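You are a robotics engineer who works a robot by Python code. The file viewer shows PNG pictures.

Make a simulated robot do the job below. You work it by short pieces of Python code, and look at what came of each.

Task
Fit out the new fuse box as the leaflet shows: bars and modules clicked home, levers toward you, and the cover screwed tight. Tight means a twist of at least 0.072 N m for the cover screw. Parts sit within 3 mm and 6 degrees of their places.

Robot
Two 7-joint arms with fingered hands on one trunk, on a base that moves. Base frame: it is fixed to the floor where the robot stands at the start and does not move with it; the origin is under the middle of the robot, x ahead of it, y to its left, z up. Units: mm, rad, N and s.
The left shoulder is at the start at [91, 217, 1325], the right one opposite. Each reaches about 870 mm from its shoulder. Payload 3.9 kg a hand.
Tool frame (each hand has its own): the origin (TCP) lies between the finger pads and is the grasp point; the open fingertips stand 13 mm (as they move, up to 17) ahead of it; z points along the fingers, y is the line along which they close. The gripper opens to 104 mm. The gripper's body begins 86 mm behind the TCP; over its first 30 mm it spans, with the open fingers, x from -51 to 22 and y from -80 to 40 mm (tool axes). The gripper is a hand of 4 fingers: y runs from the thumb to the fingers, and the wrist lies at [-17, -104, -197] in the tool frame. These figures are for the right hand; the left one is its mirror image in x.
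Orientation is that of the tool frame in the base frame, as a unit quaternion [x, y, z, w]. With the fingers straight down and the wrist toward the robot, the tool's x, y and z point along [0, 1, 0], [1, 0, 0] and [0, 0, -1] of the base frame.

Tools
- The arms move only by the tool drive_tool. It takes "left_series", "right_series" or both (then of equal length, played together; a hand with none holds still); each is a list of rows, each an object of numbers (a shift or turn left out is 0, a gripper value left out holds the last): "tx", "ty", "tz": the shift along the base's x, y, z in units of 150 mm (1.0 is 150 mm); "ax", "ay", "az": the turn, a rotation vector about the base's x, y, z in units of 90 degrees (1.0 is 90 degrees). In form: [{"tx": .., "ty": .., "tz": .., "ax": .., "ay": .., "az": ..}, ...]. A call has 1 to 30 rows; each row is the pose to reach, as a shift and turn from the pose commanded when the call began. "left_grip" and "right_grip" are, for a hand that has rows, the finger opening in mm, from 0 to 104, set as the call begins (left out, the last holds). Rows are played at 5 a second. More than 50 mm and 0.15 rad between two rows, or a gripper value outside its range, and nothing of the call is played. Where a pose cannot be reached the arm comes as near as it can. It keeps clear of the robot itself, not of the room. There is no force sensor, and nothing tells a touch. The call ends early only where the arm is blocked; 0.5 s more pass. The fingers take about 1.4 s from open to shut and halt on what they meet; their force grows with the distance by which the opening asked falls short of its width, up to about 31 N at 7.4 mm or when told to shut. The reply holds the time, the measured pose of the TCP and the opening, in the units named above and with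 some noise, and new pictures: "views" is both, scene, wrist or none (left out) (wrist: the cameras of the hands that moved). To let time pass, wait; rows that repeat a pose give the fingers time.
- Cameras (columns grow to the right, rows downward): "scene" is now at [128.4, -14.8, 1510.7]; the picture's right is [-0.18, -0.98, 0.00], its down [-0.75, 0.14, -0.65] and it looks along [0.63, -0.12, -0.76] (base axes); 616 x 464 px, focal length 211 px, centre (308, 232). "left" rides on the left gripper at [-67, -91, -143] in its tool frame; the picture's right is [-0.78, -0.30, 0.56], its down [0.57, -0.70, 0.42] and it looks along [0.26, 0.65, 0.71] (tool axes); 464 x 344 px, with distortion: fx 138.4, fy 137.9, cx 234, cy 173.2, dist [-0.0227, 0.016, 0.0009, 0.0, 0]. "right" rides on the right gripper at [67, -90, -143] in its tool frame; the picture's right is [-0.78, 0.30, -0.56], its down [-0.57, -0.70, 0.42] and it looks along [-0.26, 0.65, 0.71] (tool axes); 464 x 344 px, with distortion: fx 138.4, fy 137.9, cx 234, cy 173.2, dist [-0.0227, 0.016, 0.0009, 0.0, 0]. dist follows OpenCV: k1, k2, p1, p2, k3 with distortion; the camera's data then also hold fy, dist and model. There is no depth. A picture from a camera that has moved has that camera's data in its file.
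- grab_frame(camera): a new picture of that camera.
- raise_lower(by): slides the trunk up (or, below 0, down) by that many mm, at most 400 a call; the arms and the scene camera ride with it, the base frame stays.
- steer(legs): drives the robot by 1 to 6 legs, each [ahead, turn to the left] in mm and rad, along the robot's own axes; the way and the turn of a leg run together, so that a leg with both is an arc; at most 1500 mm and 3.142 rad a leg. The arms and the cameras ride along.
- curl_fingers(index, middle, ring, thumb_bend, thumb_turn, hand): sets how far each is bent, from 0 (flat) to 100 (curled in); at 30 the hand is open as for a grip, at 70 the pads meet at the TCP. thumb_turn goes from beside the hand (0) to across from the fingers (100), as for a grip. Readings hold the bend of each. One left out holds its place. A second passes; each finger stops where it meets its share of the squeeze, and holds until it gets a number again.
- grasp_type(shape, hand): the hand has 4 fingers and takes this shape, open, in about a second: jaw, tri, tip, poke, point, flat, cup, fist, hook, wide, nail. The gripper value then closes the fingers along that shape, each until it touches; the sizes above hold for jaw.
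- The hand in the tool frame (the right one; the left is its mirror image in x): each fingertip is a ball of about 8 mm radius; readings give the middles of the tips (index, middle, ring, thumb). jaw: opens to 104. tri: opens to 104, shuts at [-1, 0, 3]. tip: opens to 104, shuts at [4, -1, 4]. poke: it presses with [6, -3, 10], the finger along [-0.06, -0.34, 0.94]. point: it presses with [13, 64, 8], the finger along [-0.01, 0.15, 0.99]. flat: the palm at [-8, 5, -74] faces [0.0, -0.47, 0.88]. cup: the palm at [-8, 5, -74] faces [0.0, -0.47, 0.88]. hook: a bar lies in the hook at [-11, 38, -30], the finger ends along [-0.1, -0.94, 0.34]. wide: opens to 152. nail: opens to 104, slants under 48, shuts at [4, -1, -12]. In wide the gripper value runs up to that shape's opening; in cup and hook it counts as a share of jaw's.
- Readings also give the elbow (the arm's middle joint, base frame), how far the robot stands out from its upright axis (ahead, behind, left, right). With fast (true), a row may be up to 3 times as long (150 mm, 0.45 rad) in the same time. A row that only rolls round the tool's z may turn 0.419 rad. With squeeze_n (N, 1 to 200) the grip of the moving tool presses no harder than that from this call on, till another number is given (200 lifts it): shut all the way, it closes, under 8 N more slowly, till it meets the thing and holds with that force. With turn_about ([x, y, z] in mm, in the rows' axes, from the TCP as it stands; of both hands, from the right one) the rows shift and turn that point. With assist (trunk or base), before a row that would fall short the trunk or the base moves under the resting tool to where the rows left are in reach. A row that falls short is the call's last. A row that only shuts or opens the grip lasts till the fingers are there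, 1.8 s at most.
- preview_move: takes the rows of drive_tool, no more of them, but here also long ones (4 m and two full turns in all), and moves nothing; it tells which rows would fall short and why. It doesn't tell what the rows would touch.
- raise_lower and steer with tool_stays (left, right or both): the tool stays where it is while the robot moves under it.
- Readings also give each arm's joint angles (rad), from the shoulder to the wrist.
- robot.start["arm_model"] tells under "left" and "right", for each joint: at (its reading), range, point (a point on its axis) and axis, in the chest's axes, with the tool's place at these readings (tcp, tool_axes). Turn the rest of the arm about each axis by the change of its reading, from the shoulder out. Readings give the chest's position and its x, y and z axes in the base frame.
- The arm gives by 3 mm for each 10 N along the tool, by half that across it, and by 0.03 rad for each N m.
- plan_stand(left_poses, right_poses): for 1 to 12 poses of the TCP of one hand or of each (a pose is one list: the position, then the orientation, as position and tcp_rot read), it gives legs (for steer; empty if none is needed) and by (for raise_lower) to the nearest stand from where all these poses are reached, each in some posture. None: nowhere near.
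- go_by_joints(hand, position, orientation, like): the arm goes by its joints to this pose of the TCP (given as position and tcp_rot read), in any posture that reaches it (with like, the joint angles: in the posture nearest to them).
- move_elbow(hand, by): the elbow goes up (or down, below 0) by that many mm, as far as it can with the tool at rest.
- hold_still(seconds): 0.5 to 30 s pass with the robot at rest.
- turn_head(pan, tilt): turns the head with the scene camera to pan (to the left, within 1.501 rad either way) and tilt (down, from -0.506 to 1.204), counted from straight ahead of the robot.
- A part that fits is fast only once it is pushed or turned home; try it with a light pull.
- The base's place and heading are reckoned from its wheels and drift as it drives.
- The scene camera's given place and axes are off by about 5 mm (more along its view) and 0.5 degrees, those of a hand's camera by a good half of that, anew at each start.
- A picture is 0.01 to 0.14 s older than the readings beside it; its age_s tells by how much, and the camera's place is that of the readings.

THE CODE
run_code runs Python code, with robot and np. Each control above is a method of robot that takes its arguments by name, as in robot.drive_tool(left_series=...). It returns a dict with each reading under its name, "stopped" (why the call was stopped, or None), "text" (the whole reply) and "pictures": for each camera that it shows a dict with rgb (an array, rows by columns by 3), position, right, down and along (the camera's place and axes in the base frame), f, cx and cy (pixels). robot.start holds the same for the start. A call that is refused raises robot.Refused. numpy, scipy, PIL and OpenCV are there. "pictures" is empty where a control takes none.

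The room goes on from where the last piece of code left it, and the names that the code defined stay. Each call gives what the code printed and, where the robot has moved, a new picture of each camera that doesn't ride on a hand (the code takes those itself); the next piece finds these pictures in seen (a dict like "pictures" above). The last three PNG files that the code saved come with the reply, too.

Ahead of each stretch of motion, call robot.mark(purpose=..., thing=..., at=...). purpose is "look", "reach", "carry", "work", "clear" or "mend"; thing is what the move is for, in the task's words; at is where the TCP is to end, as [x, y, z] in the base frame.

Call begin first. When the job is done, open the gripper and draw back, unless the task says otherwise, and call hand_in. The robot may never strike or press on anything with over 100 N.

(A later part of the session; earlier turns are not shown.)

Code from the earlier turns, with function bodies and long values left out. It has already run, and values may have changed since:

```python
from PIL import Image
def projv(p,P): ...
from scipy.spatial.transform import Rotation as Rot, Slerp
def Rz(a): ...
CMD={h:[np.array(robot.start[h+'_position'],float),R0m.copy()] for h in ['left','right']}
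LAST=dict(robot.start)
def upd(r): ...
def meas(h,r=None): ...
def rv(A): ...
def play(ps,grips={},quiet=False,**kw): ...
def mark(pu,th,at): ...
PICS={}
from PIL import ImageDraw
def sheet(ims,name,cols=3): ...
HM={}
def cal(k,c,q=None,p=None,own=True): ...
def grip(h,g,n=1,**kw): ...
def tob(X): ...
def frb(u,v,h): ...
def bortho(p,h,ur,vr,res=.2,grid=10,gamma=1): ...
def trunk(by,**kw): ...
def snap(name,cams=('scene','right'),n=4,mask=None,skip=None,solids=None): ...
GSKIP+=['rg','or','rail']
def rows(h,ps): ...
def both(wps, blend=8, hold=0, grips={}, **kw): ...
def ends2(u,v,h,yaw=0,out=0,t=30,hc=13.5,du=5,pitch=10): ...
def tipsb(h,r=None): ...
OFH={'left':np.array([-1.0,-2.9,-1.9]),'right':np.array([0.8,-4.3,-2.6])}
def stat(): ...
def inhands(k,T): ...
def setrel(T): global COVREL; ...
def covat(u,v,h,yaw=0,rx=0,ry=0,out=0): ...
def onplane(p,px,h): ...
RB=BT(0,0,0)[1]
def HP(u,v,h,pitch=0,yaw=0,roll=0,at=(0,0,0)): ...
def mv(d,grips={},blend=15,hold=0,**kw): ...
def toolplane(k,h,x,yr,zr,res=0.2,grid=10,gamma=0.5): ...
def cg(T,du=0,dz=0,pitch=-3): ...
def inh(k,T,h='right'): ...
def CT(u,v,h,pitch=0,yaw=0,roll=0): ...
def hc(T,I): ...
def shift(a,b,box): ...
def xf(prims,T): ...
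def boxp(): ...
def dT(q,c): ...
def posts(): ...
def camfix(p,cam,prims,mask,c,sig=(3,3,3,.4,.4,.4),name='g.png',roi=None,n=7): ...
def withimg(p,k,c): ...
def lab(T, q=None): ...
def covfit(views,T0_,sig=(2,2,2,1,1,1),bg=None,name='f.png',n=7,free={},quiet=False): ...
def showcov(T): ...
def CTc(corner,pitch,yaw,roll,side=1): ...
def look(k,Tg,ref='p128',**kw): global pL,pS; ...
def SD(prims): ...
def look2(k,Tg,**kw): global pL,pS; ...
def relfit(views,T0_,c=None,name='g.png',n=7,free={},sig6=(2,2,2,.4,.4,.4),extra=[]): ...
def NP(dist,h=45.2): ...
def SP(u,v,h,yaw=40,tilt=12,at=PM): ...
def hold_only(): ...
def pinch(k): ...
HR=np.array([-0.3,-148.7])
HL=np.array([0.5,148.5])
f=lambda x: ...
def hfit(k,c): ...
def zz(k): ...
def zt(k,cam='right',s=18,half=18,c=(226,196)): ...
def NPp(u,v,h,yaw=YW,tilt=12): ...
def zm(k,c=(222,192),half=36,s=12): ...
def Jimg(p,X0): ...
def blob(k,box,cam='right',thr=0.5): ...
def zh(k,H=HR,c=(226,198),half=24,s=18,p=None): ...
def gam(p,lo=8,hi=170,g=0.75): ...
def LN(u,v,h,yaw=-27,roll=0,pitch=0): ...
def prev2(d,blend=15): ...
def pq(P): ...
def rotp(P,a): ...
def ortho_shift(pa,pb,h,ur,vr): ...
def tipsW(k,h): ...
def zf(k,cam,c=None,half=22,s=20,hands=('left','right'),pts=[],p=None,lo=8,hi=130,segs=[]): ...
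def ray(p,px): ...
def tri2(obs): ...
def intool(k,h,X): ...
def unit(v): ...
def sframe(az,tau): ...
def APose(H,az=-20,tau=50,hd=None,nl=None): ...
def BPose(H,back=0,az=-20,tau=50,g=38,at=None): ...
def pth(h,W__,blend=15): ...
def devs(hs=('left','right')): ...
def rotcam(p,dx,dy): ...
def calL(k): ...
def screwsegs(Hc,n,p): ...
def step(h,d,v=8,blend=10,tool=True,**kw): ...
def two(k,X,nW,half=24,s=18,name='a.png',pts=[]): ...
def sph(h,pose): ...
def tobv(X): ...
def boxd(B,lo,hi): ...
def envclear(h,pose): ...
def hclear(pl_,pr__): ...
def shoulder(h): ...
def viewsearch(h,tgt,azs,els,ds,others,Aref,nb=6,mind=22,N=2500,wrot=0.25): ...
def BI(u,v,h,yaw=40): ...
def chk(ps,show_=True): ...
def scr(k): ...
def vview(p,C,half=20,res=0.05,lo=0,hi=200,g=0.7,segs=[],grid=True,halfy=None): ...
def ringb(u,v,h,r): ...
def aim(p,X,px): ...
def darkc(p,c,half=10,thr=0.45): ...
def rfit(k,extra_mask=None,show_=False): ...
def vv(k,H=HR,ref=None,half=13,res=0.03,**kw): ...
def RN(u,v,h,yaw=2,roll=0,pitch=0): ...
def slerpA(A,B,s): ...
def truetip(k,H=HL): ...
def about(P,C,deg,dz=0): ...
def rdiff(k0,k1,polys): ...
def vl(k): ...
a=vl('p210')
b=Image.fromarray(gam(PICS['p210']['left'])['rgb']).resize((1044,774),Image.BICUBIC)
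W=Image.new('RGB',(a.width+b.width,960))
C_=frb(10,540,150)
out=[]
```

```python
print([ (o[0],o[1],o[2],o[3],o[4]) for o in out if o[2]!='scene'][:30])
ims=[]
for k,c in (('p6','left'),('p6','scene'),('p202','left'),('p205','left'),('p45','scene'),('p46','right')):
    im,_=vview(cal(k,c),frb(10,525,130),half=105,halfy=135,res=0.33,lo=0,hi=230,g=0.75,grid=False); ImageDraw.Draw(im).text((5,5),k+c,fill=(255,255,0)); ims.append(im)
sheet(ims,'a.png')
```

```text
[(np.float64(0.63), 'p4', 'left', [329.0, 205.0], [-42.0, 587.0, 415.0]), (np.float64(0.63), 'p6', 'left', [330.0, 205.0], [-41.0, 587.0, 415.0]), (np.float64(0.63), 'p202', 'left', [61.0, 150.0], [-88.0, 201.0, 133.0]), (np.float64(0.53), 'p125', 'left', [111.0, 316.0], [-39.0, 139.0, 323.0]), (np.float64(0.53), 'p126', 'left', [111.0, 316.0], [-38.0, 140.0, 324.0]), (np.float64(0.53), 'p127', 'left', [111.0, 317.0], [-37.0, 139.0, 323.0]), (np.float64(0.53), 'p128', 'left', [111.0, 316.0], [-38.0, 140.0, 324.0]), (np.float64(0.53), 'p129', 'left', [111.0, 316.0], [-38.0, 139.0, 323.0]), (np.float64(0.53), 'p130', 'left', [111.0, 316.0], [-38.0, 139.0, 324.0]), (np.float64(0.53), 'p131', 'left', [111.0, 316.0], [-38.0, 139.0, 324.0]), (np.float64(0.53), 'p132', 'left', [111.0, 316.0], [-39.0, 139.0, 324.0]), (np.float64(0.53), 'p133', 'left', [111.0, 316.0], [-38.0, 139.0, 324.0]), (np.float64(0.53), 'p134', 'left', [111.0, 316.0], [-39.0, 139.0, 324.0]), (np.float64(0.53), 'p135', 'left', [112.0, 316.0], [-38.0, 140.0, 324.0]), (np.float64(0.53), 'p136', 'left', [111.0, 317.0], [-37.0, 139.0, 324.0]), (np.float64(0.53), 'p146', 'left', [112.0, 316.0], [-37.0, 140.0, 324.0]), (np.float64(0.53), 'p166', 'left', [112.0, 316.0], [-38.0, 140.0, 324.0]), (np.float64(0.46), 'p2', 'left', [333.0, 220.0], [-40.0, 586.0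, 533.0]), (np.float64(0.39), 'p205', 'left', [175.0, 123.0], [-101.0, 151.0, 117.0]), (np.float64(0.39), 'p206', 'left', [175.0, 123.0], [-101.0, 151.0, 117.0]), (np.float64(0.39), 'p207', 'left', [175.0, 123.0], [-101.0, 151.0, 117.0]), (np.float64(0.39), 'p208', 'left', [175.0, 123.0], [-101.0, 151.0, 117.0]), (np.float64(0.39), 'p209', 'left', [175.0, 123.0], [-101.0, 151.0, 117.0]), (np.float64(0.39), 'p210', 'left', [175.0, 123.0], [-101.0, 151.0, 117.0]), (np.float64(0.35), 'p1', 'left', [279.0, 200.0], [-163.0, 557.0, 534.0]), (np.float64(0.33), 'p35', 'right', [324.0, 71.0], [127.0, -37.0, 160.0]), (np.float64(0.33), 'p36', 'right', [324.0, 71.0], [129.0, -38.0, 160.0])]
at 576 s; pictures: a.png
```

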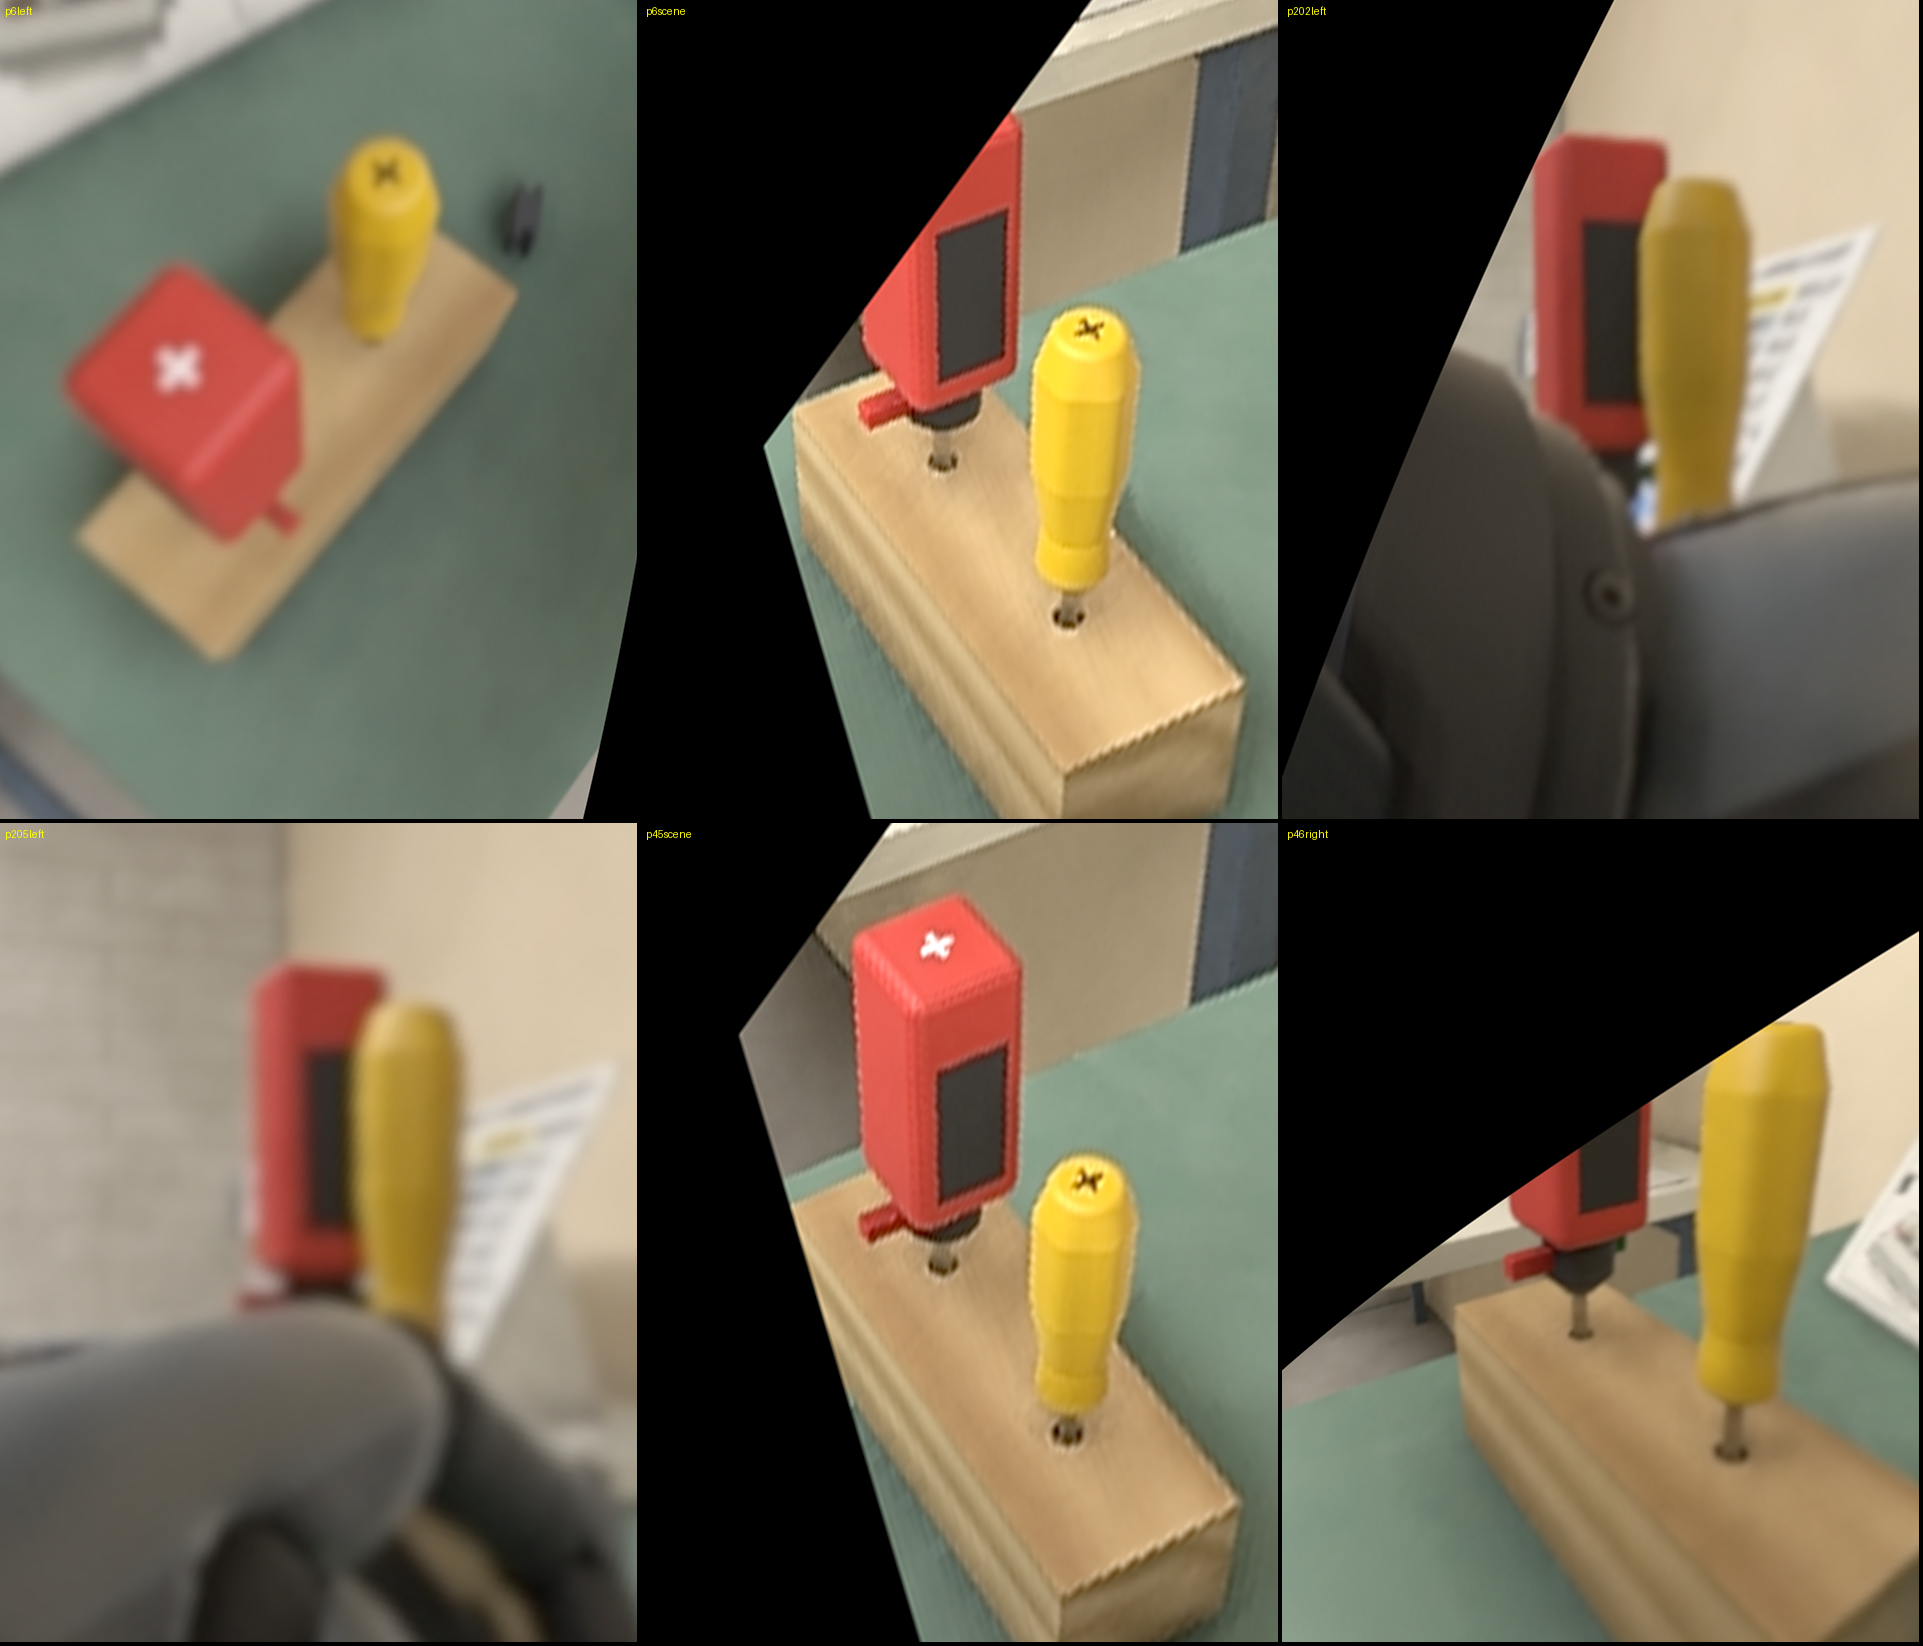

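```python
C0=frb(10,525,130)
def vpx(k,c,xy,panel):
    p=cal(k,c); d=unit(C0-p['position']); r=unit(np.cross(d,[0,0,1.])); upv=np.cross(r,d)
    x=xy[0]-641*(panel%3); y=xy[1]-823*(panel//3)
    return p,projv(p,C0+(x*0.33-105)*r+(135-y*0.33)*upv)[0]
VW=[('p6','left'),('p6','scene'),('p202','left'),('p205','left'),('p45','scene'),('p46','right')]
def T_(name,obs):
    X,e=tri2([vpx(*VW[i],xy,i) for i,xy in obs]); print(name,tob(X).round(1),e); return tob(X)
top=T_('red top',[(0,(179,369)),(4,(937,945))])
hole=T_('red hole',[(1,(942,461)),(4,(942,1265)),(5,(1581,1333))])
T_('yellow top',[(0,(386,173)),(1,(1089,328)),(4,(1087,1180))])
T_('yellow hole',[(1,(1068,617)),(4,(1067,1434)),(5,(1731,1452))])
T_('tab',[(0,(293,526)),(1,(866,413)),(4,(867,1226)),(5,(1510,1267))])
T_('pad top front',[(1,(936,236)),(2,(1583,221)),(4,(937,1073))])
T_('pad bot front',[(1,(939,382)),(2,(1586,402)),(4,(939,1205)),(5,(1580,1213))])
T_('pad bot rear',[(1,(1005,355)),(4,(1005,1177)),(5,(1640,1200))])
T_('pad top rear',[(1,(1007,211)),(4,(1007,1046))])
T_('block FR',[(0,(517,293)),(1,(1062,772)),(4,(1061,1595))])
T_('block FL',[(0,(218,660)),(1,(796,408)),(4,(792,1206)),(5,(1457,1306))])
T_('block RR',[(1,(1244,683)),(4,(1240,1500))])
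im=bortho(cal('p6','left'),top[2]-4,(-35,55),(510,600),res=0.12); im.save('a.png')
print(robot.start['arm_model']['left'])
```

```text
red top [ 21.9 558.4 225.8] [[0.3, 0.3], [0.2, -0.4]]
red hole [ 21.  555.9  72.8] [[0.3, -0.2], [0.1, -0.2], [-0.5, -0.3]]
yellow top [ 26. 476. 196.] [[0.5, 0.4], [0.2, -0.2], [0.0, -0.4]]
yellow hole [ 21.  470.9  73.1] [[0.1, -0.0], [0.0, -0.0], [-0.1, -0.1]]
tab [ -7.3 558.2 109.2] [[0.5, 0.6], [0.3, -0.6], [0.1, -0.1], [0.3, 0.3]]
pad top front [  8.7 537.8 194.3] [[-0.2, 0.3], [1.1, -0.2], [-0.3, 0.5]]
pad bot front [  9.  536.7 132.9] [[0.2, 0.0], [0.3, -0.4], [-0.1, -0.1], [-0.7, 0.3]]
pad bot rear [ 34.2 535.6 133.9] [[0.5, 0.0], [-0.0, -0.3], [-0.4, -0.6]]
pad top rear [ 32.7 534.4 197.3] [[-0.0, 0.0], [0.0, -0.0]]
block FR [-11.7 421.   69.2] [[0.6, 0.5], [0.3, -0.6], [0.0, -0.2]]
block FL [-12.  609.6  70.9] [[-0.1, -0.3], [-0.2, 0.0], [0.1, -0.5], [-1.2, -0.2]]
block RR [ 61.2 424.9  63.1] [[-0.0, 0.0], [0.0, -0.0]]
{'at': [1.57708, 0.7936, -1.17653, 1.4577, -1.98374, 1.36432, -2.1211], 'range': [[-1.15192, 2.96706], [-0.40143, 2.56563], [-2.56563, 2.56563], [0.03491, 2.51327], [-2.86234, 2.86234], [-2.00713, 2.00713], [-3.00197, 3.00197]], 'point': [[69.8, 153.6, 0.1], [90.3, 217.0, 19.8], [166.7, 256.2, 32.4], [357.9, 320.9, 65.7], [440.5, 246.3, 85.5], [521.8, 20.7, 87.5], [554.9, 20.6, 43.6]], 'axis': [[0.0001, -0.9554, -0.2954], [-0.0065, -0.2954, 0.9553], [-0.8806, -0.451, -0.1455], [0.1881, -0.0508, -0.9808], [-0.5317, 0.8344, -0.1452], [0.681, 0.523, 0.5126], [-0.602, 0.0011, 0.7985]], 'slides': [False, False, False, False, False, False, False], 'tcp': [626.3, 3.6, -109.0], 'tool_axes': [[0.0006, 1.0, -0.001], [1.0, -0.0006, 0.0002], [0.0002, -0.001, -1.0]]}
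at 576 s; pictures: a.png
```

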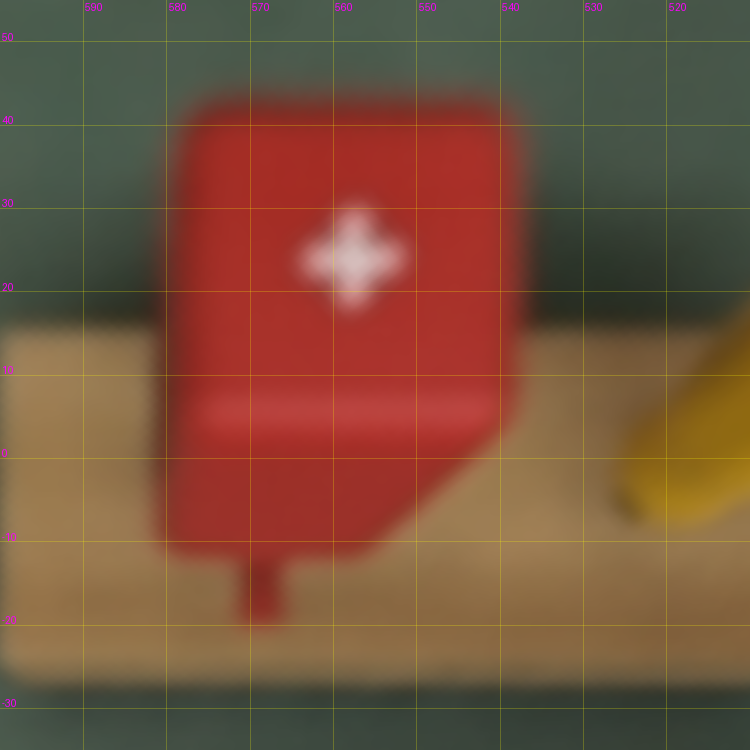

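```python
AM=robot.start['arm_model']
def chest(dz=0,dyaw=0):
    c=np.array(LAST['chest position'],float)+[0,0,dz]; R_=Rz(dyaw)@np.array(LAST['chest axes'],float).T; return c,R_
def FK(h,q,ch=None,full=False):
    m=AM[h]; c,Rc=ch or chest(); R_=np.eye(3); t=np.zeros(3); pts=[]; axs=[]
    for i in range(7):
        p=np.array(m['point'][i]); a=np.array(m['axis'][i]); pts.append(R_@p+t); axs.append(R_@a)
        Ri=Rot.from_rotvec(a/np.linalg.norm(a)*(q[i]-m['at'][i])).as_matrix(); t=R_@(p-Ri@p)+t; R_=R_@Ri
    P=c+Rc@(R_@np.array(m['tcp'])+t); A=Rc@R_@np.array(m['tool_axes']).T
    if full: return P,A,np.array([c+Rc@x for x in pts]),np.array([Rc@x for x in axs])
    return P,A
for h in('left','right'):
    P,A=FK(h,LAST[h+'_joint angles']); print(h,(P-meas(h)[0]).round(1),np.degrees(rv(A@meas(h)[1].T)).round(1))
def IK(h,pose,q0,ch=None,it=80,mid=0.02):
    q=np.array(q0,float); rg=np.array(AM[h]['range']); qm=rg.mean(1); w=(rg[:,1]-rg[:,0])/2
    for _ in range(it):
        P,A,pts,axs=FK(h,q,ch,True); e=np.r_[(pose[0]-P)/200,rv(pose[1]@A.T)]
        J=np.concatenate([np.cross(axs,P-pts).T/200,axs.T]); Jp=J.T@np.linalg.inv(J@J.T+1e-3*np.eye(6))
        s=(q-qm)/w; dq=Jp@e+(np.eye(7)-Jp@J)@(-mid*10*s**5)
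        dq*=min(1,0.3/np.abs(dq).max()); q=np.clip(q+dq,rg[:,0]+0.02,rg[:,1]-0.02)
    P,A,pts,axs=FK(h,q,ch,True)
    return q,np.linalg.norm(pose[0]-P)+200*np.linalg.norm(rv(pose[1]@A.T)),np.minimum(q-rg[:,0],rg[:,1]-q).min(),tob(pts[3])
def allIK(h,pose,ch=None,n=24):
    rng=np.random.default_rng(1); rg=np.array(AM[h]['range']); S=[]
    for i in range(n):
        q,e,m,el=IK(h,pose,rng.uniform(rg[:,0],rg[:,1])*0.8,ch)
        if e<2 and not any(np.abs(q-s[0]).max()<0.7 for s in S): S.append((q,m,el))
    return S
def GP(u,v,h,az=0,dip=0):
    z=np.array([np.cos(np.radians(az))*np.cos(np.radians(dip)),np.sin(np.radians(az))*np.cos(np.radians(dip)),-np.sin(np.radians(dip))]); y=np.array([-np.sin(np.radians(az)),np.cos(np.radians(az)),0])
    return (frb(u,v,h),RB@np.stack([np.cross(y,z),y,z],1))
for dz in (0,100):
  for dip in (0,30):
    print('dz',dz,'dip',dip)
    for nm,P in (('block',GP(21.5,557,170,0,dip)),('HL-60',GP(0,148,235,-60,dip)),('HR-80',GP(0,-148,235,-80,dip))):
        for q,m,el in allIK('left',P,chest(dz),n=14): print('  ',nm,q.round(2),round(m,2),el.round(0))
```

```text
left [ 0.3  1.9 -0.5] [-0.2 -0.1  0. ]
right [-0.1  1.9  0.5] [ 0.1 -0.1 -0. ]
dz 0 dip 0
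   block [-0.37  1.59 -1.16  1.86 -0.8  -1.7  -1.79] 0.3 [-224.  558.  477.]
   block [ 0.83 -0.34  2.37  2.17  1.22 -1.19 -0.13] 0.06 [-103.  132.  282.]
   block [-0.63 -0.34  0.57  2.05  0.31  0.17  1.38] 0.06 [-408.  211.  250.]
   block [ 2.67  2.29  2.1   1.7  -0.89 -1.64 -1.78] 0.28 [-235.  542.  479.]
   block [-0.49  1.6  -0.78  2.13  2.38  1.7   1.  ] 0.3 [-226.  559.  484.]
   HL-60 [-1.08  0.2  -0.43  2.35 -0.2   0.29  1.64] 0.07 [-507.  332.  340.]
   HL-60 [-0.13  1.4  -1.2   2.23 -1.57 -1.2  -2.37] 0.28 [-203.  545.  416.]
   HL-60 [ 2.79  2.45  2.16  2.11 -1.73 -1.11 -2.28] 0.11 [-236.  529.  432.]
   HL-60 [2.87 2.38 2.04 2.48 1.6  1.17 0.49] 0.03 [-220.  533.  447.]
   HR-80 [-0.65 -0.16 -0.86  1.94 -0.39  0.    1.45] 0.25 [-418.  226.  252.]
   HR-80 [-0.37  0.13 -0.7   1.89 -2.32 -0.09 -2.5 ] 0.5 [-340.  305.  217.]
   HR-80 [ 0.93  0.59 -1.89  1.9  -0.97 -1.34 -2.63] 0.38 [  0. 314. 348.]
dz 0 dip 30
   block [-0.16  2.   -1.39  2.21 -0.56 -1.33 -2.03] 0.31 [-190.  537.  586.]
   block [ 1.14 -0.18  2.35  2.36  0.41 -1.24 -0.23] 0.16 [-28. 141. 346.]
   block [-0.77 -0.17  0.44  2.21 -0.38 -0.45  1.92] 0.23 [-442.  257.  265.]
   block [ 2.58  1.87  2.11  2.08 -0.6  -1.34 -2.01] 0.39 [-183.  534.  588.]
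   block [ 0.43  2.02 -1.64  2.37  2.83  1.33  0.76] 0.03 [-192.  536.  591.]
   HL-60 [ 2.78  2.22  2.14  2.46 -1.17 -1.02 -2.96] 0.04 [-214.  543.  495.]
   HR-80 [-0.18  0.14 -1.05  2.1  -0.72 -0.89  1.9 ] 0.41 [-293.  293.  206.]
   HR-80 [ 1.95  0.3  -2.36  2.25  0.04 -1.41 -2.37] 0.21 [ 18. 149. 599.]
dz 100 dip 0
   block [-0.63 -0.11  0.42  1.72  0.67  0.46  1.15] 0.29 [-409.  272.  343.]
   block [-0.39  1.2  -1.02  1.44 -0.98 -1.56 -1.82] 0.45 [-264.  535.  474.]
   block [-0.64  1.03 -0.48  1.77  1.98  1.38  0.87] 0.51 [-325.  524.  464.]
   block [ 0.52 -0.38  2.15  1.8   1.51 -1.04 -0.35] 0.02 [-166.  154.  341.]
   HL-60 [-0.89  0.33 -0.46  2.08  0.31  0.45  1.24] 0.26 [-463.  372.  406.]
   HL-60 [-0.12  1.14 -1.22  1.87 -1.71 -1.19 -2.24] 0.65 [-216.  518.  448.]
   HL-60 [-0.22  1.15 -1.14  2.24  1.53  1.13  0.53] 0.27 [-236.  524.  454.]
   HR-80 [-0.5  -0.07 -0.8   1.74  0.27  0.18  0.95] 0.33 [-382.  249.  331.]
   HR-80 [ 0.08  0.45 -1.14  1.91  1.76  0.67  0.07] 0.6 [-199.  359.  323.]
   HR-80 [ 0.53  0.5  -1.64  1.53 -1.35 -1.08 -2.52] 0.49 [-82. 332. 365.]
dz 100 dip 30
   block [-0.6  -0.27  0.56  1.85 -0.67 -0.15  2.1 ] 0.13 [-403.  229.  343.]
   block [-0.12  1.63 -1.43  1.88 -0.59 -1.35 -2.09] 0.63 [-199.  554.  580.]
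   block [ 0.88 -0.3   2.31  2.09  0.68 -1.03 -0.28] 0.1 [-85. 138. 391.]
   block [ 2.72  2.29  2.07  1.71 -0.7  -1.26 -2.14] 0.25 [-230.  542.  578.]
   block [-0.21  1.63 -1.01  2.07  2.74  1.36  0.7 ] 0.12 [-198.  554.  586.]
   HL-60 [-1.02  0.2  -0.39  2.22 -0.93 -0.07  2.09] 0.13 [-494.  337.  425.]
   HL-60 [ 2.84  2.5   2.06  2.1  -1.31 -0.94 -2.87] 0.07 [-234.  524.  518.]
   HL-60 [ 0.34  1.38 -1.74  2.25 -1.11 -1.23 -2.83] 0.18 [-138.  525.  519.]
   HR-80 [-0.34  0.09 -0.94  1.83 -0.92 -0.54  2.04] 0.49 [-337.  287.  314.]
   HR-80 [ 1.95 -0.14 -2.25  1.91 -2.8   1.39  0.82] 0.06 [-43.  45. 651.]
   HR-80 [ 1.48  0.3  -2.34  1.96 -0.21 -1.43 -2.56] 0.23 [ 39. 187. 561.]
at 576 s; pictures: none, as the robot has not moved
```

```python
mark('reach','power driver',GP(18,557,176)[0])
trunk(100)
upd(robot.grasp_type(shape='jaw',hand='left'))
A0=CMD['left'][1]; PG=GP(18,557,176)
WL=[((frb(-75,400,165),slerpA(A0,PG[1],0.55)),45),(GP(-85,540,178),40),(GP(-40,557,176),25),(PG,15),(GP(18,557,290),30),(GP(-10,400,300,-20),45),(GP(-3,150,260,-60),45),(GP(-3,150,232,-60),45),(GP(0,0,262,-70),45),(GP(0,-146,232,-80),45)]
WR=[(HP(60,-330,220,yaw=10),45)]
ps={'left':pth('left',WL,blend=10),'right':pth('right',WR)}
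def prevq(ps):
    n=max(len(p) for p in ps.values()); q={h:list(p)+[p[-1]]*(n-len(p)) for h,p in ps.items()}
    ix=np.round(np.linspace(0,n-1,min(n,30))).astype(int)
    r=robot.preview_move(**{h+'_series':rows(h,[q[h][i] for i in ix]) for h in ps}); print(n,[l for l in r['text'].split('\n') if 'fingertips' not in l]); return r
r=prevq(ps); print([k for k in r.keys()])
q=np.array(LAST['left_joint angles'])
for i,P in enumerate(ps['left']):
    q,e,m,el=IK('left',P,q,it=6,mid=0.005)
    if i%3==0: print(i,q.round(2),round(e,1),el.round(0))
```

```text
left t 577.8 pos [500.7 178.2 967.1] err [-0.09  0.32 -0.75] roterr [ 0.31 -0.06  0.25] grip 14.3 q [-0.641, 0.478, -0.688, 1.787, -1.353, -1.419, 2.627] elb [111.0, 255.0, 1215.5]
right t 577.8 pos [ 530.2   39.3 1058.9] err [-0.62 -2.4  -2.19] roterr [-0.09 -0.21  0.15] grip 10.3 q [0.538, 0.305, -1.337, 2.004, 0.178, -1.248, 0.702] elb [369.1, -375.9, 1193.1]
[168.1, -81.4, 1433.7]
35 ['left hand would fall short: row 3, 4, 5, 6, 7, 8, 9, 10, 11, 12, 13, 14, 15, 16, 17, 18, 19, 20, 21, 22, 23, 24, 25, 26, 27, 28, 29, 30 (row 3: joint 7 at its end (1 is at the shoulder); short by 26.0 mm and 0.122 rad; another posture of the arm reaches the last pose; with assist the robot looks for a place from which the rows are in reach)']
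['stopped', 'text', 'left hand would fall short', 'left fingertips at the last pose, as now bent (base frame)', 'right fingertips at the last pose, as now bent (base frame)', 'pictures']
0 [-0.7   0.53 -0.66  1.81 -1.38 -1.39  2.78] 0.0 [-404.  421.  390.]
3 [-0.91  0.68 -0.53  1.79 -1.52 -1.33  2.98] 111.4 [-434.  456.  448.]
6 [-1.    0.82 -0.4   1.64 -1.55 -1.34  2.98] 273.7 [-428.  487.  488.]
9 [-0.97  0.88 -0.3   1.49 -1.53 -1.29  2.98] 358.4 [-413.  500.  492.]
12 [-0.89  0.84 -0.23  1.46 -1.53 -1.17  2.98] 346.2 [-400.  496.  471.]
15 [-0.95  0.83 -0.09  1.61 -1.51 -1.07  2.98] 323.8 [-413.  495.  483.]
18 [-1.13  0.76  0.1   1.89 -1.56 -0.93  2.98] 290.7 [-452.  480.  514.]
21 [-1.13  0.95 -0.11  2.05 -1.66 -1.07  2.98] 277.1 [-422.  510.  536.]
24 [-0.85  1.25 -0.52  2.05 -1.73 -1.14  2.98] 290.9 [-327.  548.  536.]
27 [-0.29  1.21 -1.    1.92 -1.78 -1.08  2.98] 272.2 [-243.  532.  472.]
30 [ 0.05  0.98 -1.28  1.91 -1.63 -1.02  2.98] 207.1 [-183.  481.  410.]
33 [ 0.25  0.62 -1.35  1.64 -1.58 -0.89  2.98] 184.3 [-145.  387.  352.]
at 579 s; pictures: scene
```

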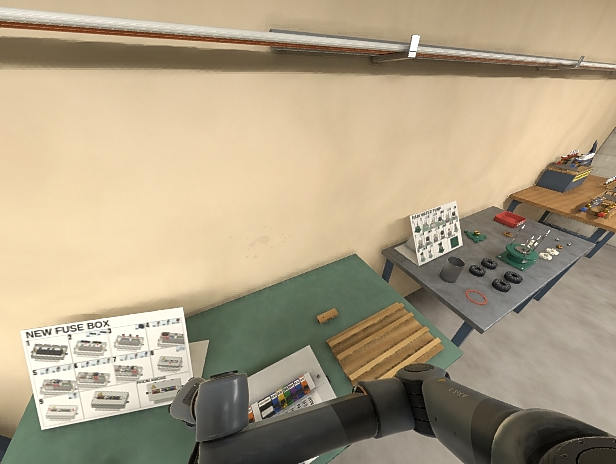

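```python
OBST=[((-100,-170,0),(100,170,71.5)),((-22,-128,0),(22,128,83)),((-16,-110,0),(8,126,91)),((-159,-900,-40),(479,900,0)),((-140,-620,0),(114,-250,22)),((140,205,0),(330,620,120)),((200,160,0),(330,620,270)),((-12,421,0),(60,610,73)),((5,455,0),(43,493,197)),((-8,535,100),(43,580,227))]
PRE=GP(-80,535,182)
q0=np.array(LAST['left_joint angles']); print(q0)
cands=allIK('left',PRE,n=40)
for q1,m,el in cands:
    print('cand',q1.round(2),round(m,2),el.round(0),'dq',np.abs(q1-q0).max().round(2))
    tr=[FK('left',q0+(q1-q0)*s) for s in np.linspace(0,1,9)]
    print('   ',[tob(t[0]).round(0).astype(int).tolist() for t in tr],[int(envclear('left',t)) for t in tr])
```

```text
[-0.64  0.48 -0.69  1.79 -1.35 -1.42  2.62]
cand [-0.66  1.15 -0.92  1.54 -1.14 -1.68 -1.8 ] 0.33 [-323.  534.  489.] dq 4.42
    [[-16, 287, 128], [-45, 324, 103], [-73, 370, 96], [-93, 416, 106], [-103, 456, 129], [-103, 483, 155], [-96, 501, 175], [-87, 515, 183], [-80, 535, 182]] [88, 64, 64, 59, 67, 70, 77, 65, 60]
cand [-0.93 -0.14  0.27  1.82  0.61  0.62  1.3 ] 0.22 [-477.  258.  395.] dq 2.04
    [[-16, 287, 128], [-16, 293, 69], [-19, 287, 30], [-16, 280, 17], [-5, 285, 26], [9, 314, 54], [10, 372, 93], [-16, 451, 138], [-80, 535, 182]] [88, 54, 15, 0, 0, 18, 0, 6, 60]
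cand [-0.8   1.08 -0.6   1.9   1.89  1.59  0.95] 0.35 [-354.  528.  495.] dq 3.24
    [[-16, 287, 128], [-47, 265, 32], [-91, 224, -9], [-113, 186, 3], [-102, 179, 47], [-66, 219, 98], [-34, 305, 137], [-34, 421, 161], [-80, 535, 182]] [88, 18, -12, -12, -1, 41, 65, 27, 60]
at 579 s; pictures: none, as the robot has not moved
```

```python
def drvsph(P):   # driver held at TCP pose P
    c=P[0]+P[1]@np.array([0,0,3.5]); return np.array([c+[0,0,z] for z in (40,10,-20,-45,-75,-110,-145)]),np.array([30,30,30,30,30,6,6.])
def viewsearch2(h,tgt,azs,els,ds,others,Aref,**kw):
    global hclear
    old=hclear
    def hc(a,b):
        D,s=drvsph(a); C,r=sph('right',b); return min(old(a,b),(np.linalg.norm(C[:,None]-D[None],axis=2)-r[:,None]-s[None]).min())
    hclear=hc
    try: return viewsearch(h,tgt,azs,els,ds,others,Aref,**kw)
    finally: hclear=old
RL=viewsearch2('right',frb(*HL,80),(-150,-125),(20,36),(105,220),[GP(-3,150,228,-60),GP(-3,150,260,-60)],HP(0,0,0,yaw=20)[1],nb=6,N=6000,wrot=0.35)
print()
RR=viewsearch2('right',frb(*HR,80),(-160,-110),(18,36),(105,220),[GP(0,-146,228,-80),GP(0,-146,260,-80)],HP(0,0,0,yaw=20)[1],nb=6,N=6000,wrot=0.35)
print(LAST['right_joint angles'])
```

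```text
[   2.37    0.92 -128.87   22.61  105.23   72.06   40.83   41.94  516.63] [118.  39. 120.] z [ 0.76 -0.21 -0.62] y [0.61 0.56 0.56]
[   2.25    0.82 -134.39   23.95  108.97   64.33   61.63   50.78  512.98] [105.  27. 109.] z [ 0.7  -0.2  -0.68] y [0.69 0.42 0.59]
[   2.14    0.79 -135.14   32.63  115.19   57.92   68.12   44.79  497.83] [105.  29. 119.] z [ 0.66 -0.27 -0.71] y [0.73 0.48 0.5 ]
[   2.19    0.85 -136.98   22.83  108.8    74.48   61.68   46.54  512.52] [101.  26. 112.] z [ 0.71 -0.24 -0.66] y [0.69 0.43 0.59]
[   2.1     0.8  -138.19   32.91  112.59   80.41   57.13   37.48  498.21] [100.  27. 117.] z [ 0.62 -0.36 -0.7 ] y [0.76 0.5  0.42]
[   2.16    0.9  -140.36   30.25  108.27   45.47  187.88   48.76  532.4 ] [106.  56. 118.] z [ 0.77  0.13 -0.63] y [0.61 0.16 0.78]

[   2.23    0.52 -119.79   32.61  110.72   48.35   84.42   45.69  521.11] [ 119. -257.   70.] z [ 0.49 -0.02 -0.87] y [0.8  0.41 0.45]
[   2.19    0.52 -122.44   23.95  116.42   47.47   64.78   60.11  531.55] [ 105. -274.   55.] z [ 0.5   0.02 -0.87] y [0.83 0.28 0.48]
[   2.11    0.44 -131.82   31.32  107.38   88.06   67.6    44.44  502.18] [  90. -275.   53.] z [ 0.39 -0.16 -0.91] y [0.89 0.3  0.33]
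[   2.08    0.42 -126.88   35.34  116.71   51.     91.69   46.47  504.8 ] [  91. -278.   58.] z [ 0.38 -0.06 -0.92] y [0.9  0.23 0.36]
[   2.17    0.6  -137.45   31.56  107.95   77.8    64.09   45.86  485.04] [  90. -281.   80.] z [ 0.49 -0.26 -0.83] y [0.86 0.32 0.41]
[   2.12    0.55 -127.23   24.89  117.86   56.22   61.98   60.71  516.38] [  98. -281.   64.] z [ 0.52 -0.06 -0.85] y [0.83 0.29 0.48]
[0.539, 0.304, -1.337, 2.004, 0.178, -1.248, 0.702]
at 579 s; pictures: none, as the robot has not moved
```

```python
A0=CMD['right'][1]
WR=[((frb(60,60,190),slerpA(A0,RL[3][1],0.65)),35),(RL[3],25)]
pR=pth('right',WR,blend=20); chk({'right':pR})
q1=cands[0][0]; tr=[FK('left',q0+(q1-q0)*s) for s in np.linspace(0,1,17)]
print([int(hclear(t,RL[3])) for t in tr])
```

```text
n 10 hand-hand [46, 55, 48, 28, 11, -2, 1, 21, 44, 48]
right env [115, 108, 102, 98, 96, 85, 69, 50, 35, 26]
['every row is in reach']
[50, 42, 39, 62, 100, 128, 144, 160, 177, 194, 211, 228, 245, 263, 280, 297, 315]
at 579 s; pictures: scene
```

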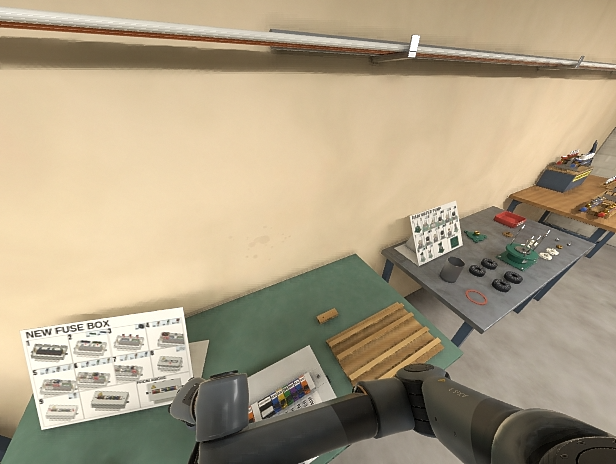

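```python
RW=(RL[3][0]+RB@np.array([0,-75,25.]),RL[3][1])
WR=[((frb(35,20,205),slerpA(A0,RL[3][1],0.4)),38),(RW,30)]
pR=pth('right',WR,blend=20); chk({'right':pR})
print([int(hclear(t,RW)) for t in tr])
```

```text
n 9 hand-hand [48, 67, 79, 81, 71, 64, 70, 88, 100]
right env [116, 111, 107, 104, 94, 84, 71, 54, 48]
['every row is in reach']
[101, 92, 102, 129, 168, 192, 207, 223, 238, 254, 271, 288, 305, 323, 340, 359, 377]
at 579 s; pictures: scene
```

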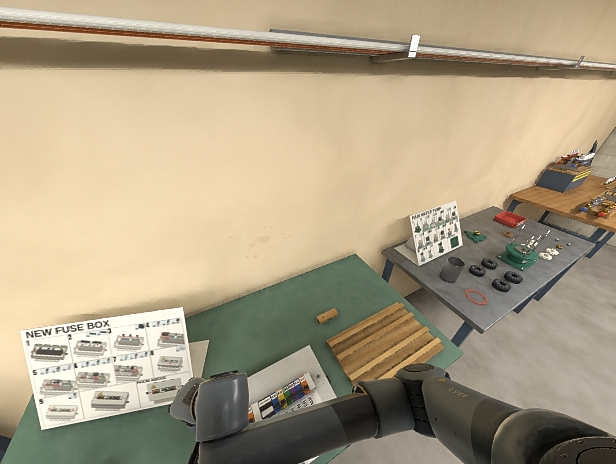

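```python
N=24; s=np.linspace(0,1,N+1)[1:]; v=np.minimum(1,np.minimum((np.arange(N)+1)/4,(N-np.arange(N))/3)); s=np.cumsum(v)/v.sum()
f0=FK('left',q0); dP0=CMD['left'][0]-f0[0]; dR0=rv(CMD['left'][1]@f0[1].T); f1=FK('left',q1); dP1=PRE[0]-OFH['left']-f1[0]; dR1=rv(PRE[1]@f1[1].T)
pL=[]
for t in s:
    P,A=FK('left',q0+(q1-q0)*t); pL.append((P+dP0*(1-t)+dP1*t,Rot.from_rotvec(dR0*(1-t)+dR1*t).as_matrix()@A))
print(max(np.linalg.norm(rv(b[1]@a[1].T)) for a,b in zip(pL,pL[1:])),max(np.linalg.norm(b[0]-a[0]) for a,b in zip(pL,pL[1:])))
chk({'left':pL,'right':pR})
```

```text
0.24348380671317854 20.384044436226485
n 24 hand-hand [52, 78, 105, 120, 128, 138, 156, 181, 200, 211, 223, 235, 247, 259, 271, 284, 296, 309, 322, 336, 349, 363, 372, 376]
left env [89, 90, 89, 68, 54, 53, 66, 63, 59, 60, 60, 65, 69, 68, 69, 72, 75, 73, 69, 65, 62, 60, 59, 59]
right env [116, 111, 107, 104, 94, 84, 71, 54, 48, 48, 48, 48, 48, 48, 48, 48, 48, 48, 48, 48, 48, 48, 48, 48]
['every row is in reach']
at 579 s; pictures: scene
```

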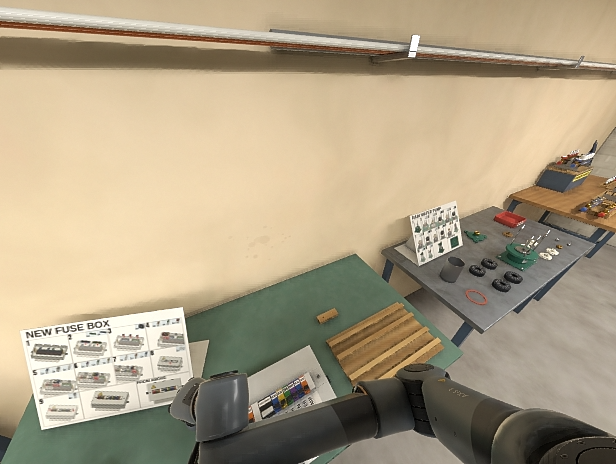

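```python
mark('reach','power driver',GP(18,557,176)[0])
play({'left':pL,'right':pR},{'left':72},fast=True,squeeze_n=200); devs()
snap('p211',cams=('scene','right','left'),n=6,skip=GSKIP+['cov','win'])
def boxsegs(lo,hi):
    c=[[frb(x,y,z) for x,y in ((lo[0],lo[1]),(hi[0],lo[1]),(hi[0],hi[1]),(lo[0],hi[1]),(lo[0],lo[1]))] for z in (lo[2],hi[2])]
    S=c+[[a,b] for a,b in zip(c[0][:4],c[1][:4])]
    return [np.concatenate([np.linspace(s_[i],s_[i+1],8) for i in range(len(s_)-1)]) for s_ in S]
DS=boxsegs((1.5,536,117),(41.5,578,226))+[ringb(21,556,72.6,5)]+[ringb(21,471,72.6,5)]
def full(k,cam,segs=[],sc=3,p=None):
    p=p or (calL(k) if cam=='left' else cal(k,cam)); im=Image.fromarray(gam(p,5,200)['rgb']); im=im.resize((im.width*sc,im.height*sc),Image.BICUBIC); dr=ImageDraw.Draw(im)
    for S in segs: dr.line([tuple(x) for x in projv(p,np.array(S))*sc],fill=(0,255,255))
    return im
full('p211','left',DS).save('a.png')
```

```text
left t 584.1 pos [ 409.9  419.1 1022.3] err [-0.18  0.43 -0.09] roterr [-0.01  0.16  0.06] grip 68.9 q [-0.663, 1.152, -0.909, 1.545, -1.138, -1.672, -1.801] elb [168.9, 387.3, 1331.2]
right t 584.1 pos [ 652.1 -143.4  977.2] err [-1.76 -2.89 -2.23] roterr [0.03 0.1  0.17] grip 10.4 q [0.223, 0.559, -1.225, 1.52, -1.353, -0.815, 1.569] elb [275.4, -447.8, 1183.0]
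left dev [1.2 2.3 0.6] 68.9 [[-11.8, 42.9, 4.3], [10.3, 43.5, 4.2], [32.5, 44.0, 0.2], [0.0, -45.1, 3.1]]
right dev [-1.6 -0.2  0.2] 10.4 [[8.0, 13.4, 4.0], [-10.4, 12.6, 4.0], [-29.7, -6.9, -54.1], [0.4, -13.8, 2.6]]
at 584 s; pictures: scene, a.png
```

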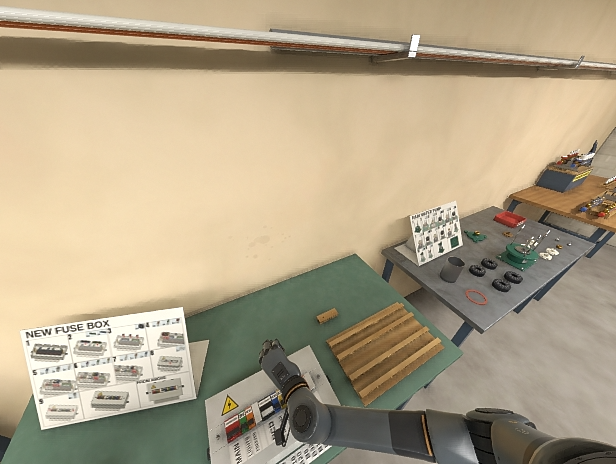

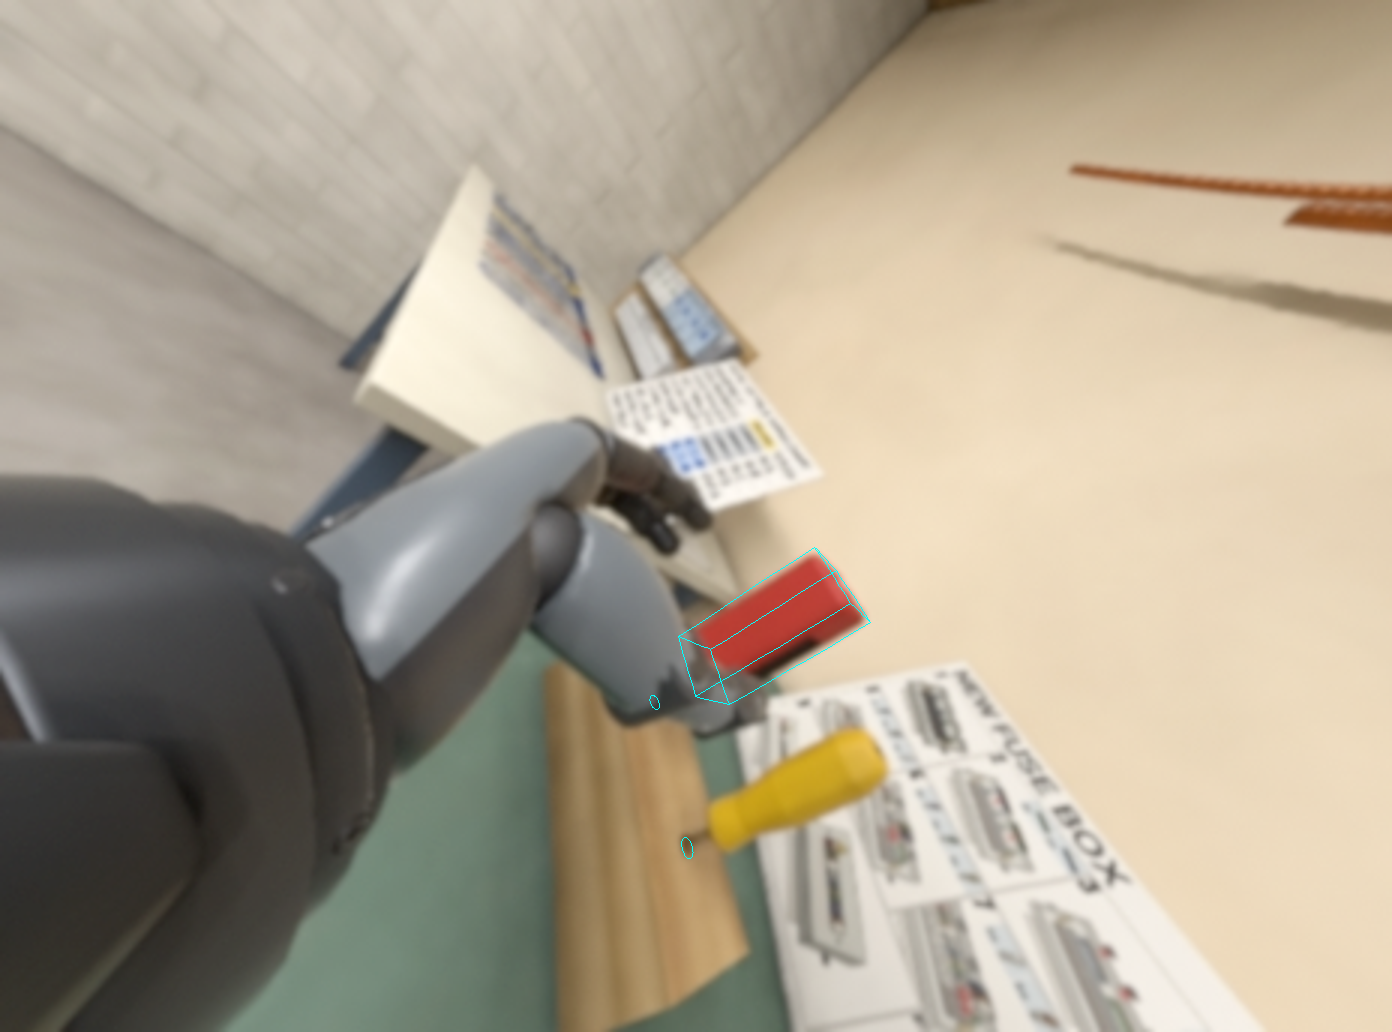

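```python
snap('p212',cams=('scene','right','left'),n=6,skip=GSKIP+['cov','win'])
ims=[full('p212','scene',DS,sc=2),full('p212','left',DS,sc=2),full('p212','right',[],sc=2)]
ims[0].save('a.png'); ims[1].resize((1392,1032)).save('b.png')
print(LAST.keys()); devs()
print(OBST)
```

```text
dict_keys(['stopped', 'text', 'time_s', 'left_position', 'left_tcp_rot', 'left_grip_width', 'left_shape', 'left_bend', 'left_fingertips', 'left_joint angles', 'left_elbow', 'right_position', 'right_tcp_rot', 'right_grip_width', 'right_shape', 'right_bend', 'right_fingertips', 'right_joint angles', 'right_elbow', 'trunk travel left (down, up)', 'robot x, y, heading', 'stands out', 'chest position', 'chest axes', 'head pan, tilt', 'pictures', 'arm_model', "right joints allow a turn about the tool's z of", "left joints allow a turn about the tool's z of", 'left hand out of reach, approached as far as the arm can'])
left dev [1.2 2.3 0.6] 68.9 [[-11.8, 42.9, 4.3], [10.3, 43.5, 4.2], [32.5, 44.0, 0.2], [0.0, -45.1, 3.1]]
right dev [-1.6 -0.2  0.2] 10.4 [[8.0, 13.4, 4.0], [-10.4, 12.6, 4.0], [-29.7, -6.9, -54.1], [0.4, -13.8, 2.6]]
[((-100, -170, 0), (100, 170, 71.5)), ((-22, -128, 0), (22, 128, 83)), ((-16, -110, 0), (8, 126, 91)), ((-159, -900, -40), (479, 900, 0)), ((-140, -620, 0), (114, -250, 22)), ((140, 205, 0), (330, 620, 120)), ((200, 160, 0), (330, 620, 270)), ((-12, 421, 0), (60, 610, 73)), ((5, 455, 0), (43, 493, 197)), ((-8, 535, 100), (43, 580, 227))]
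at 584 s; pictures: a.png, b.png
```

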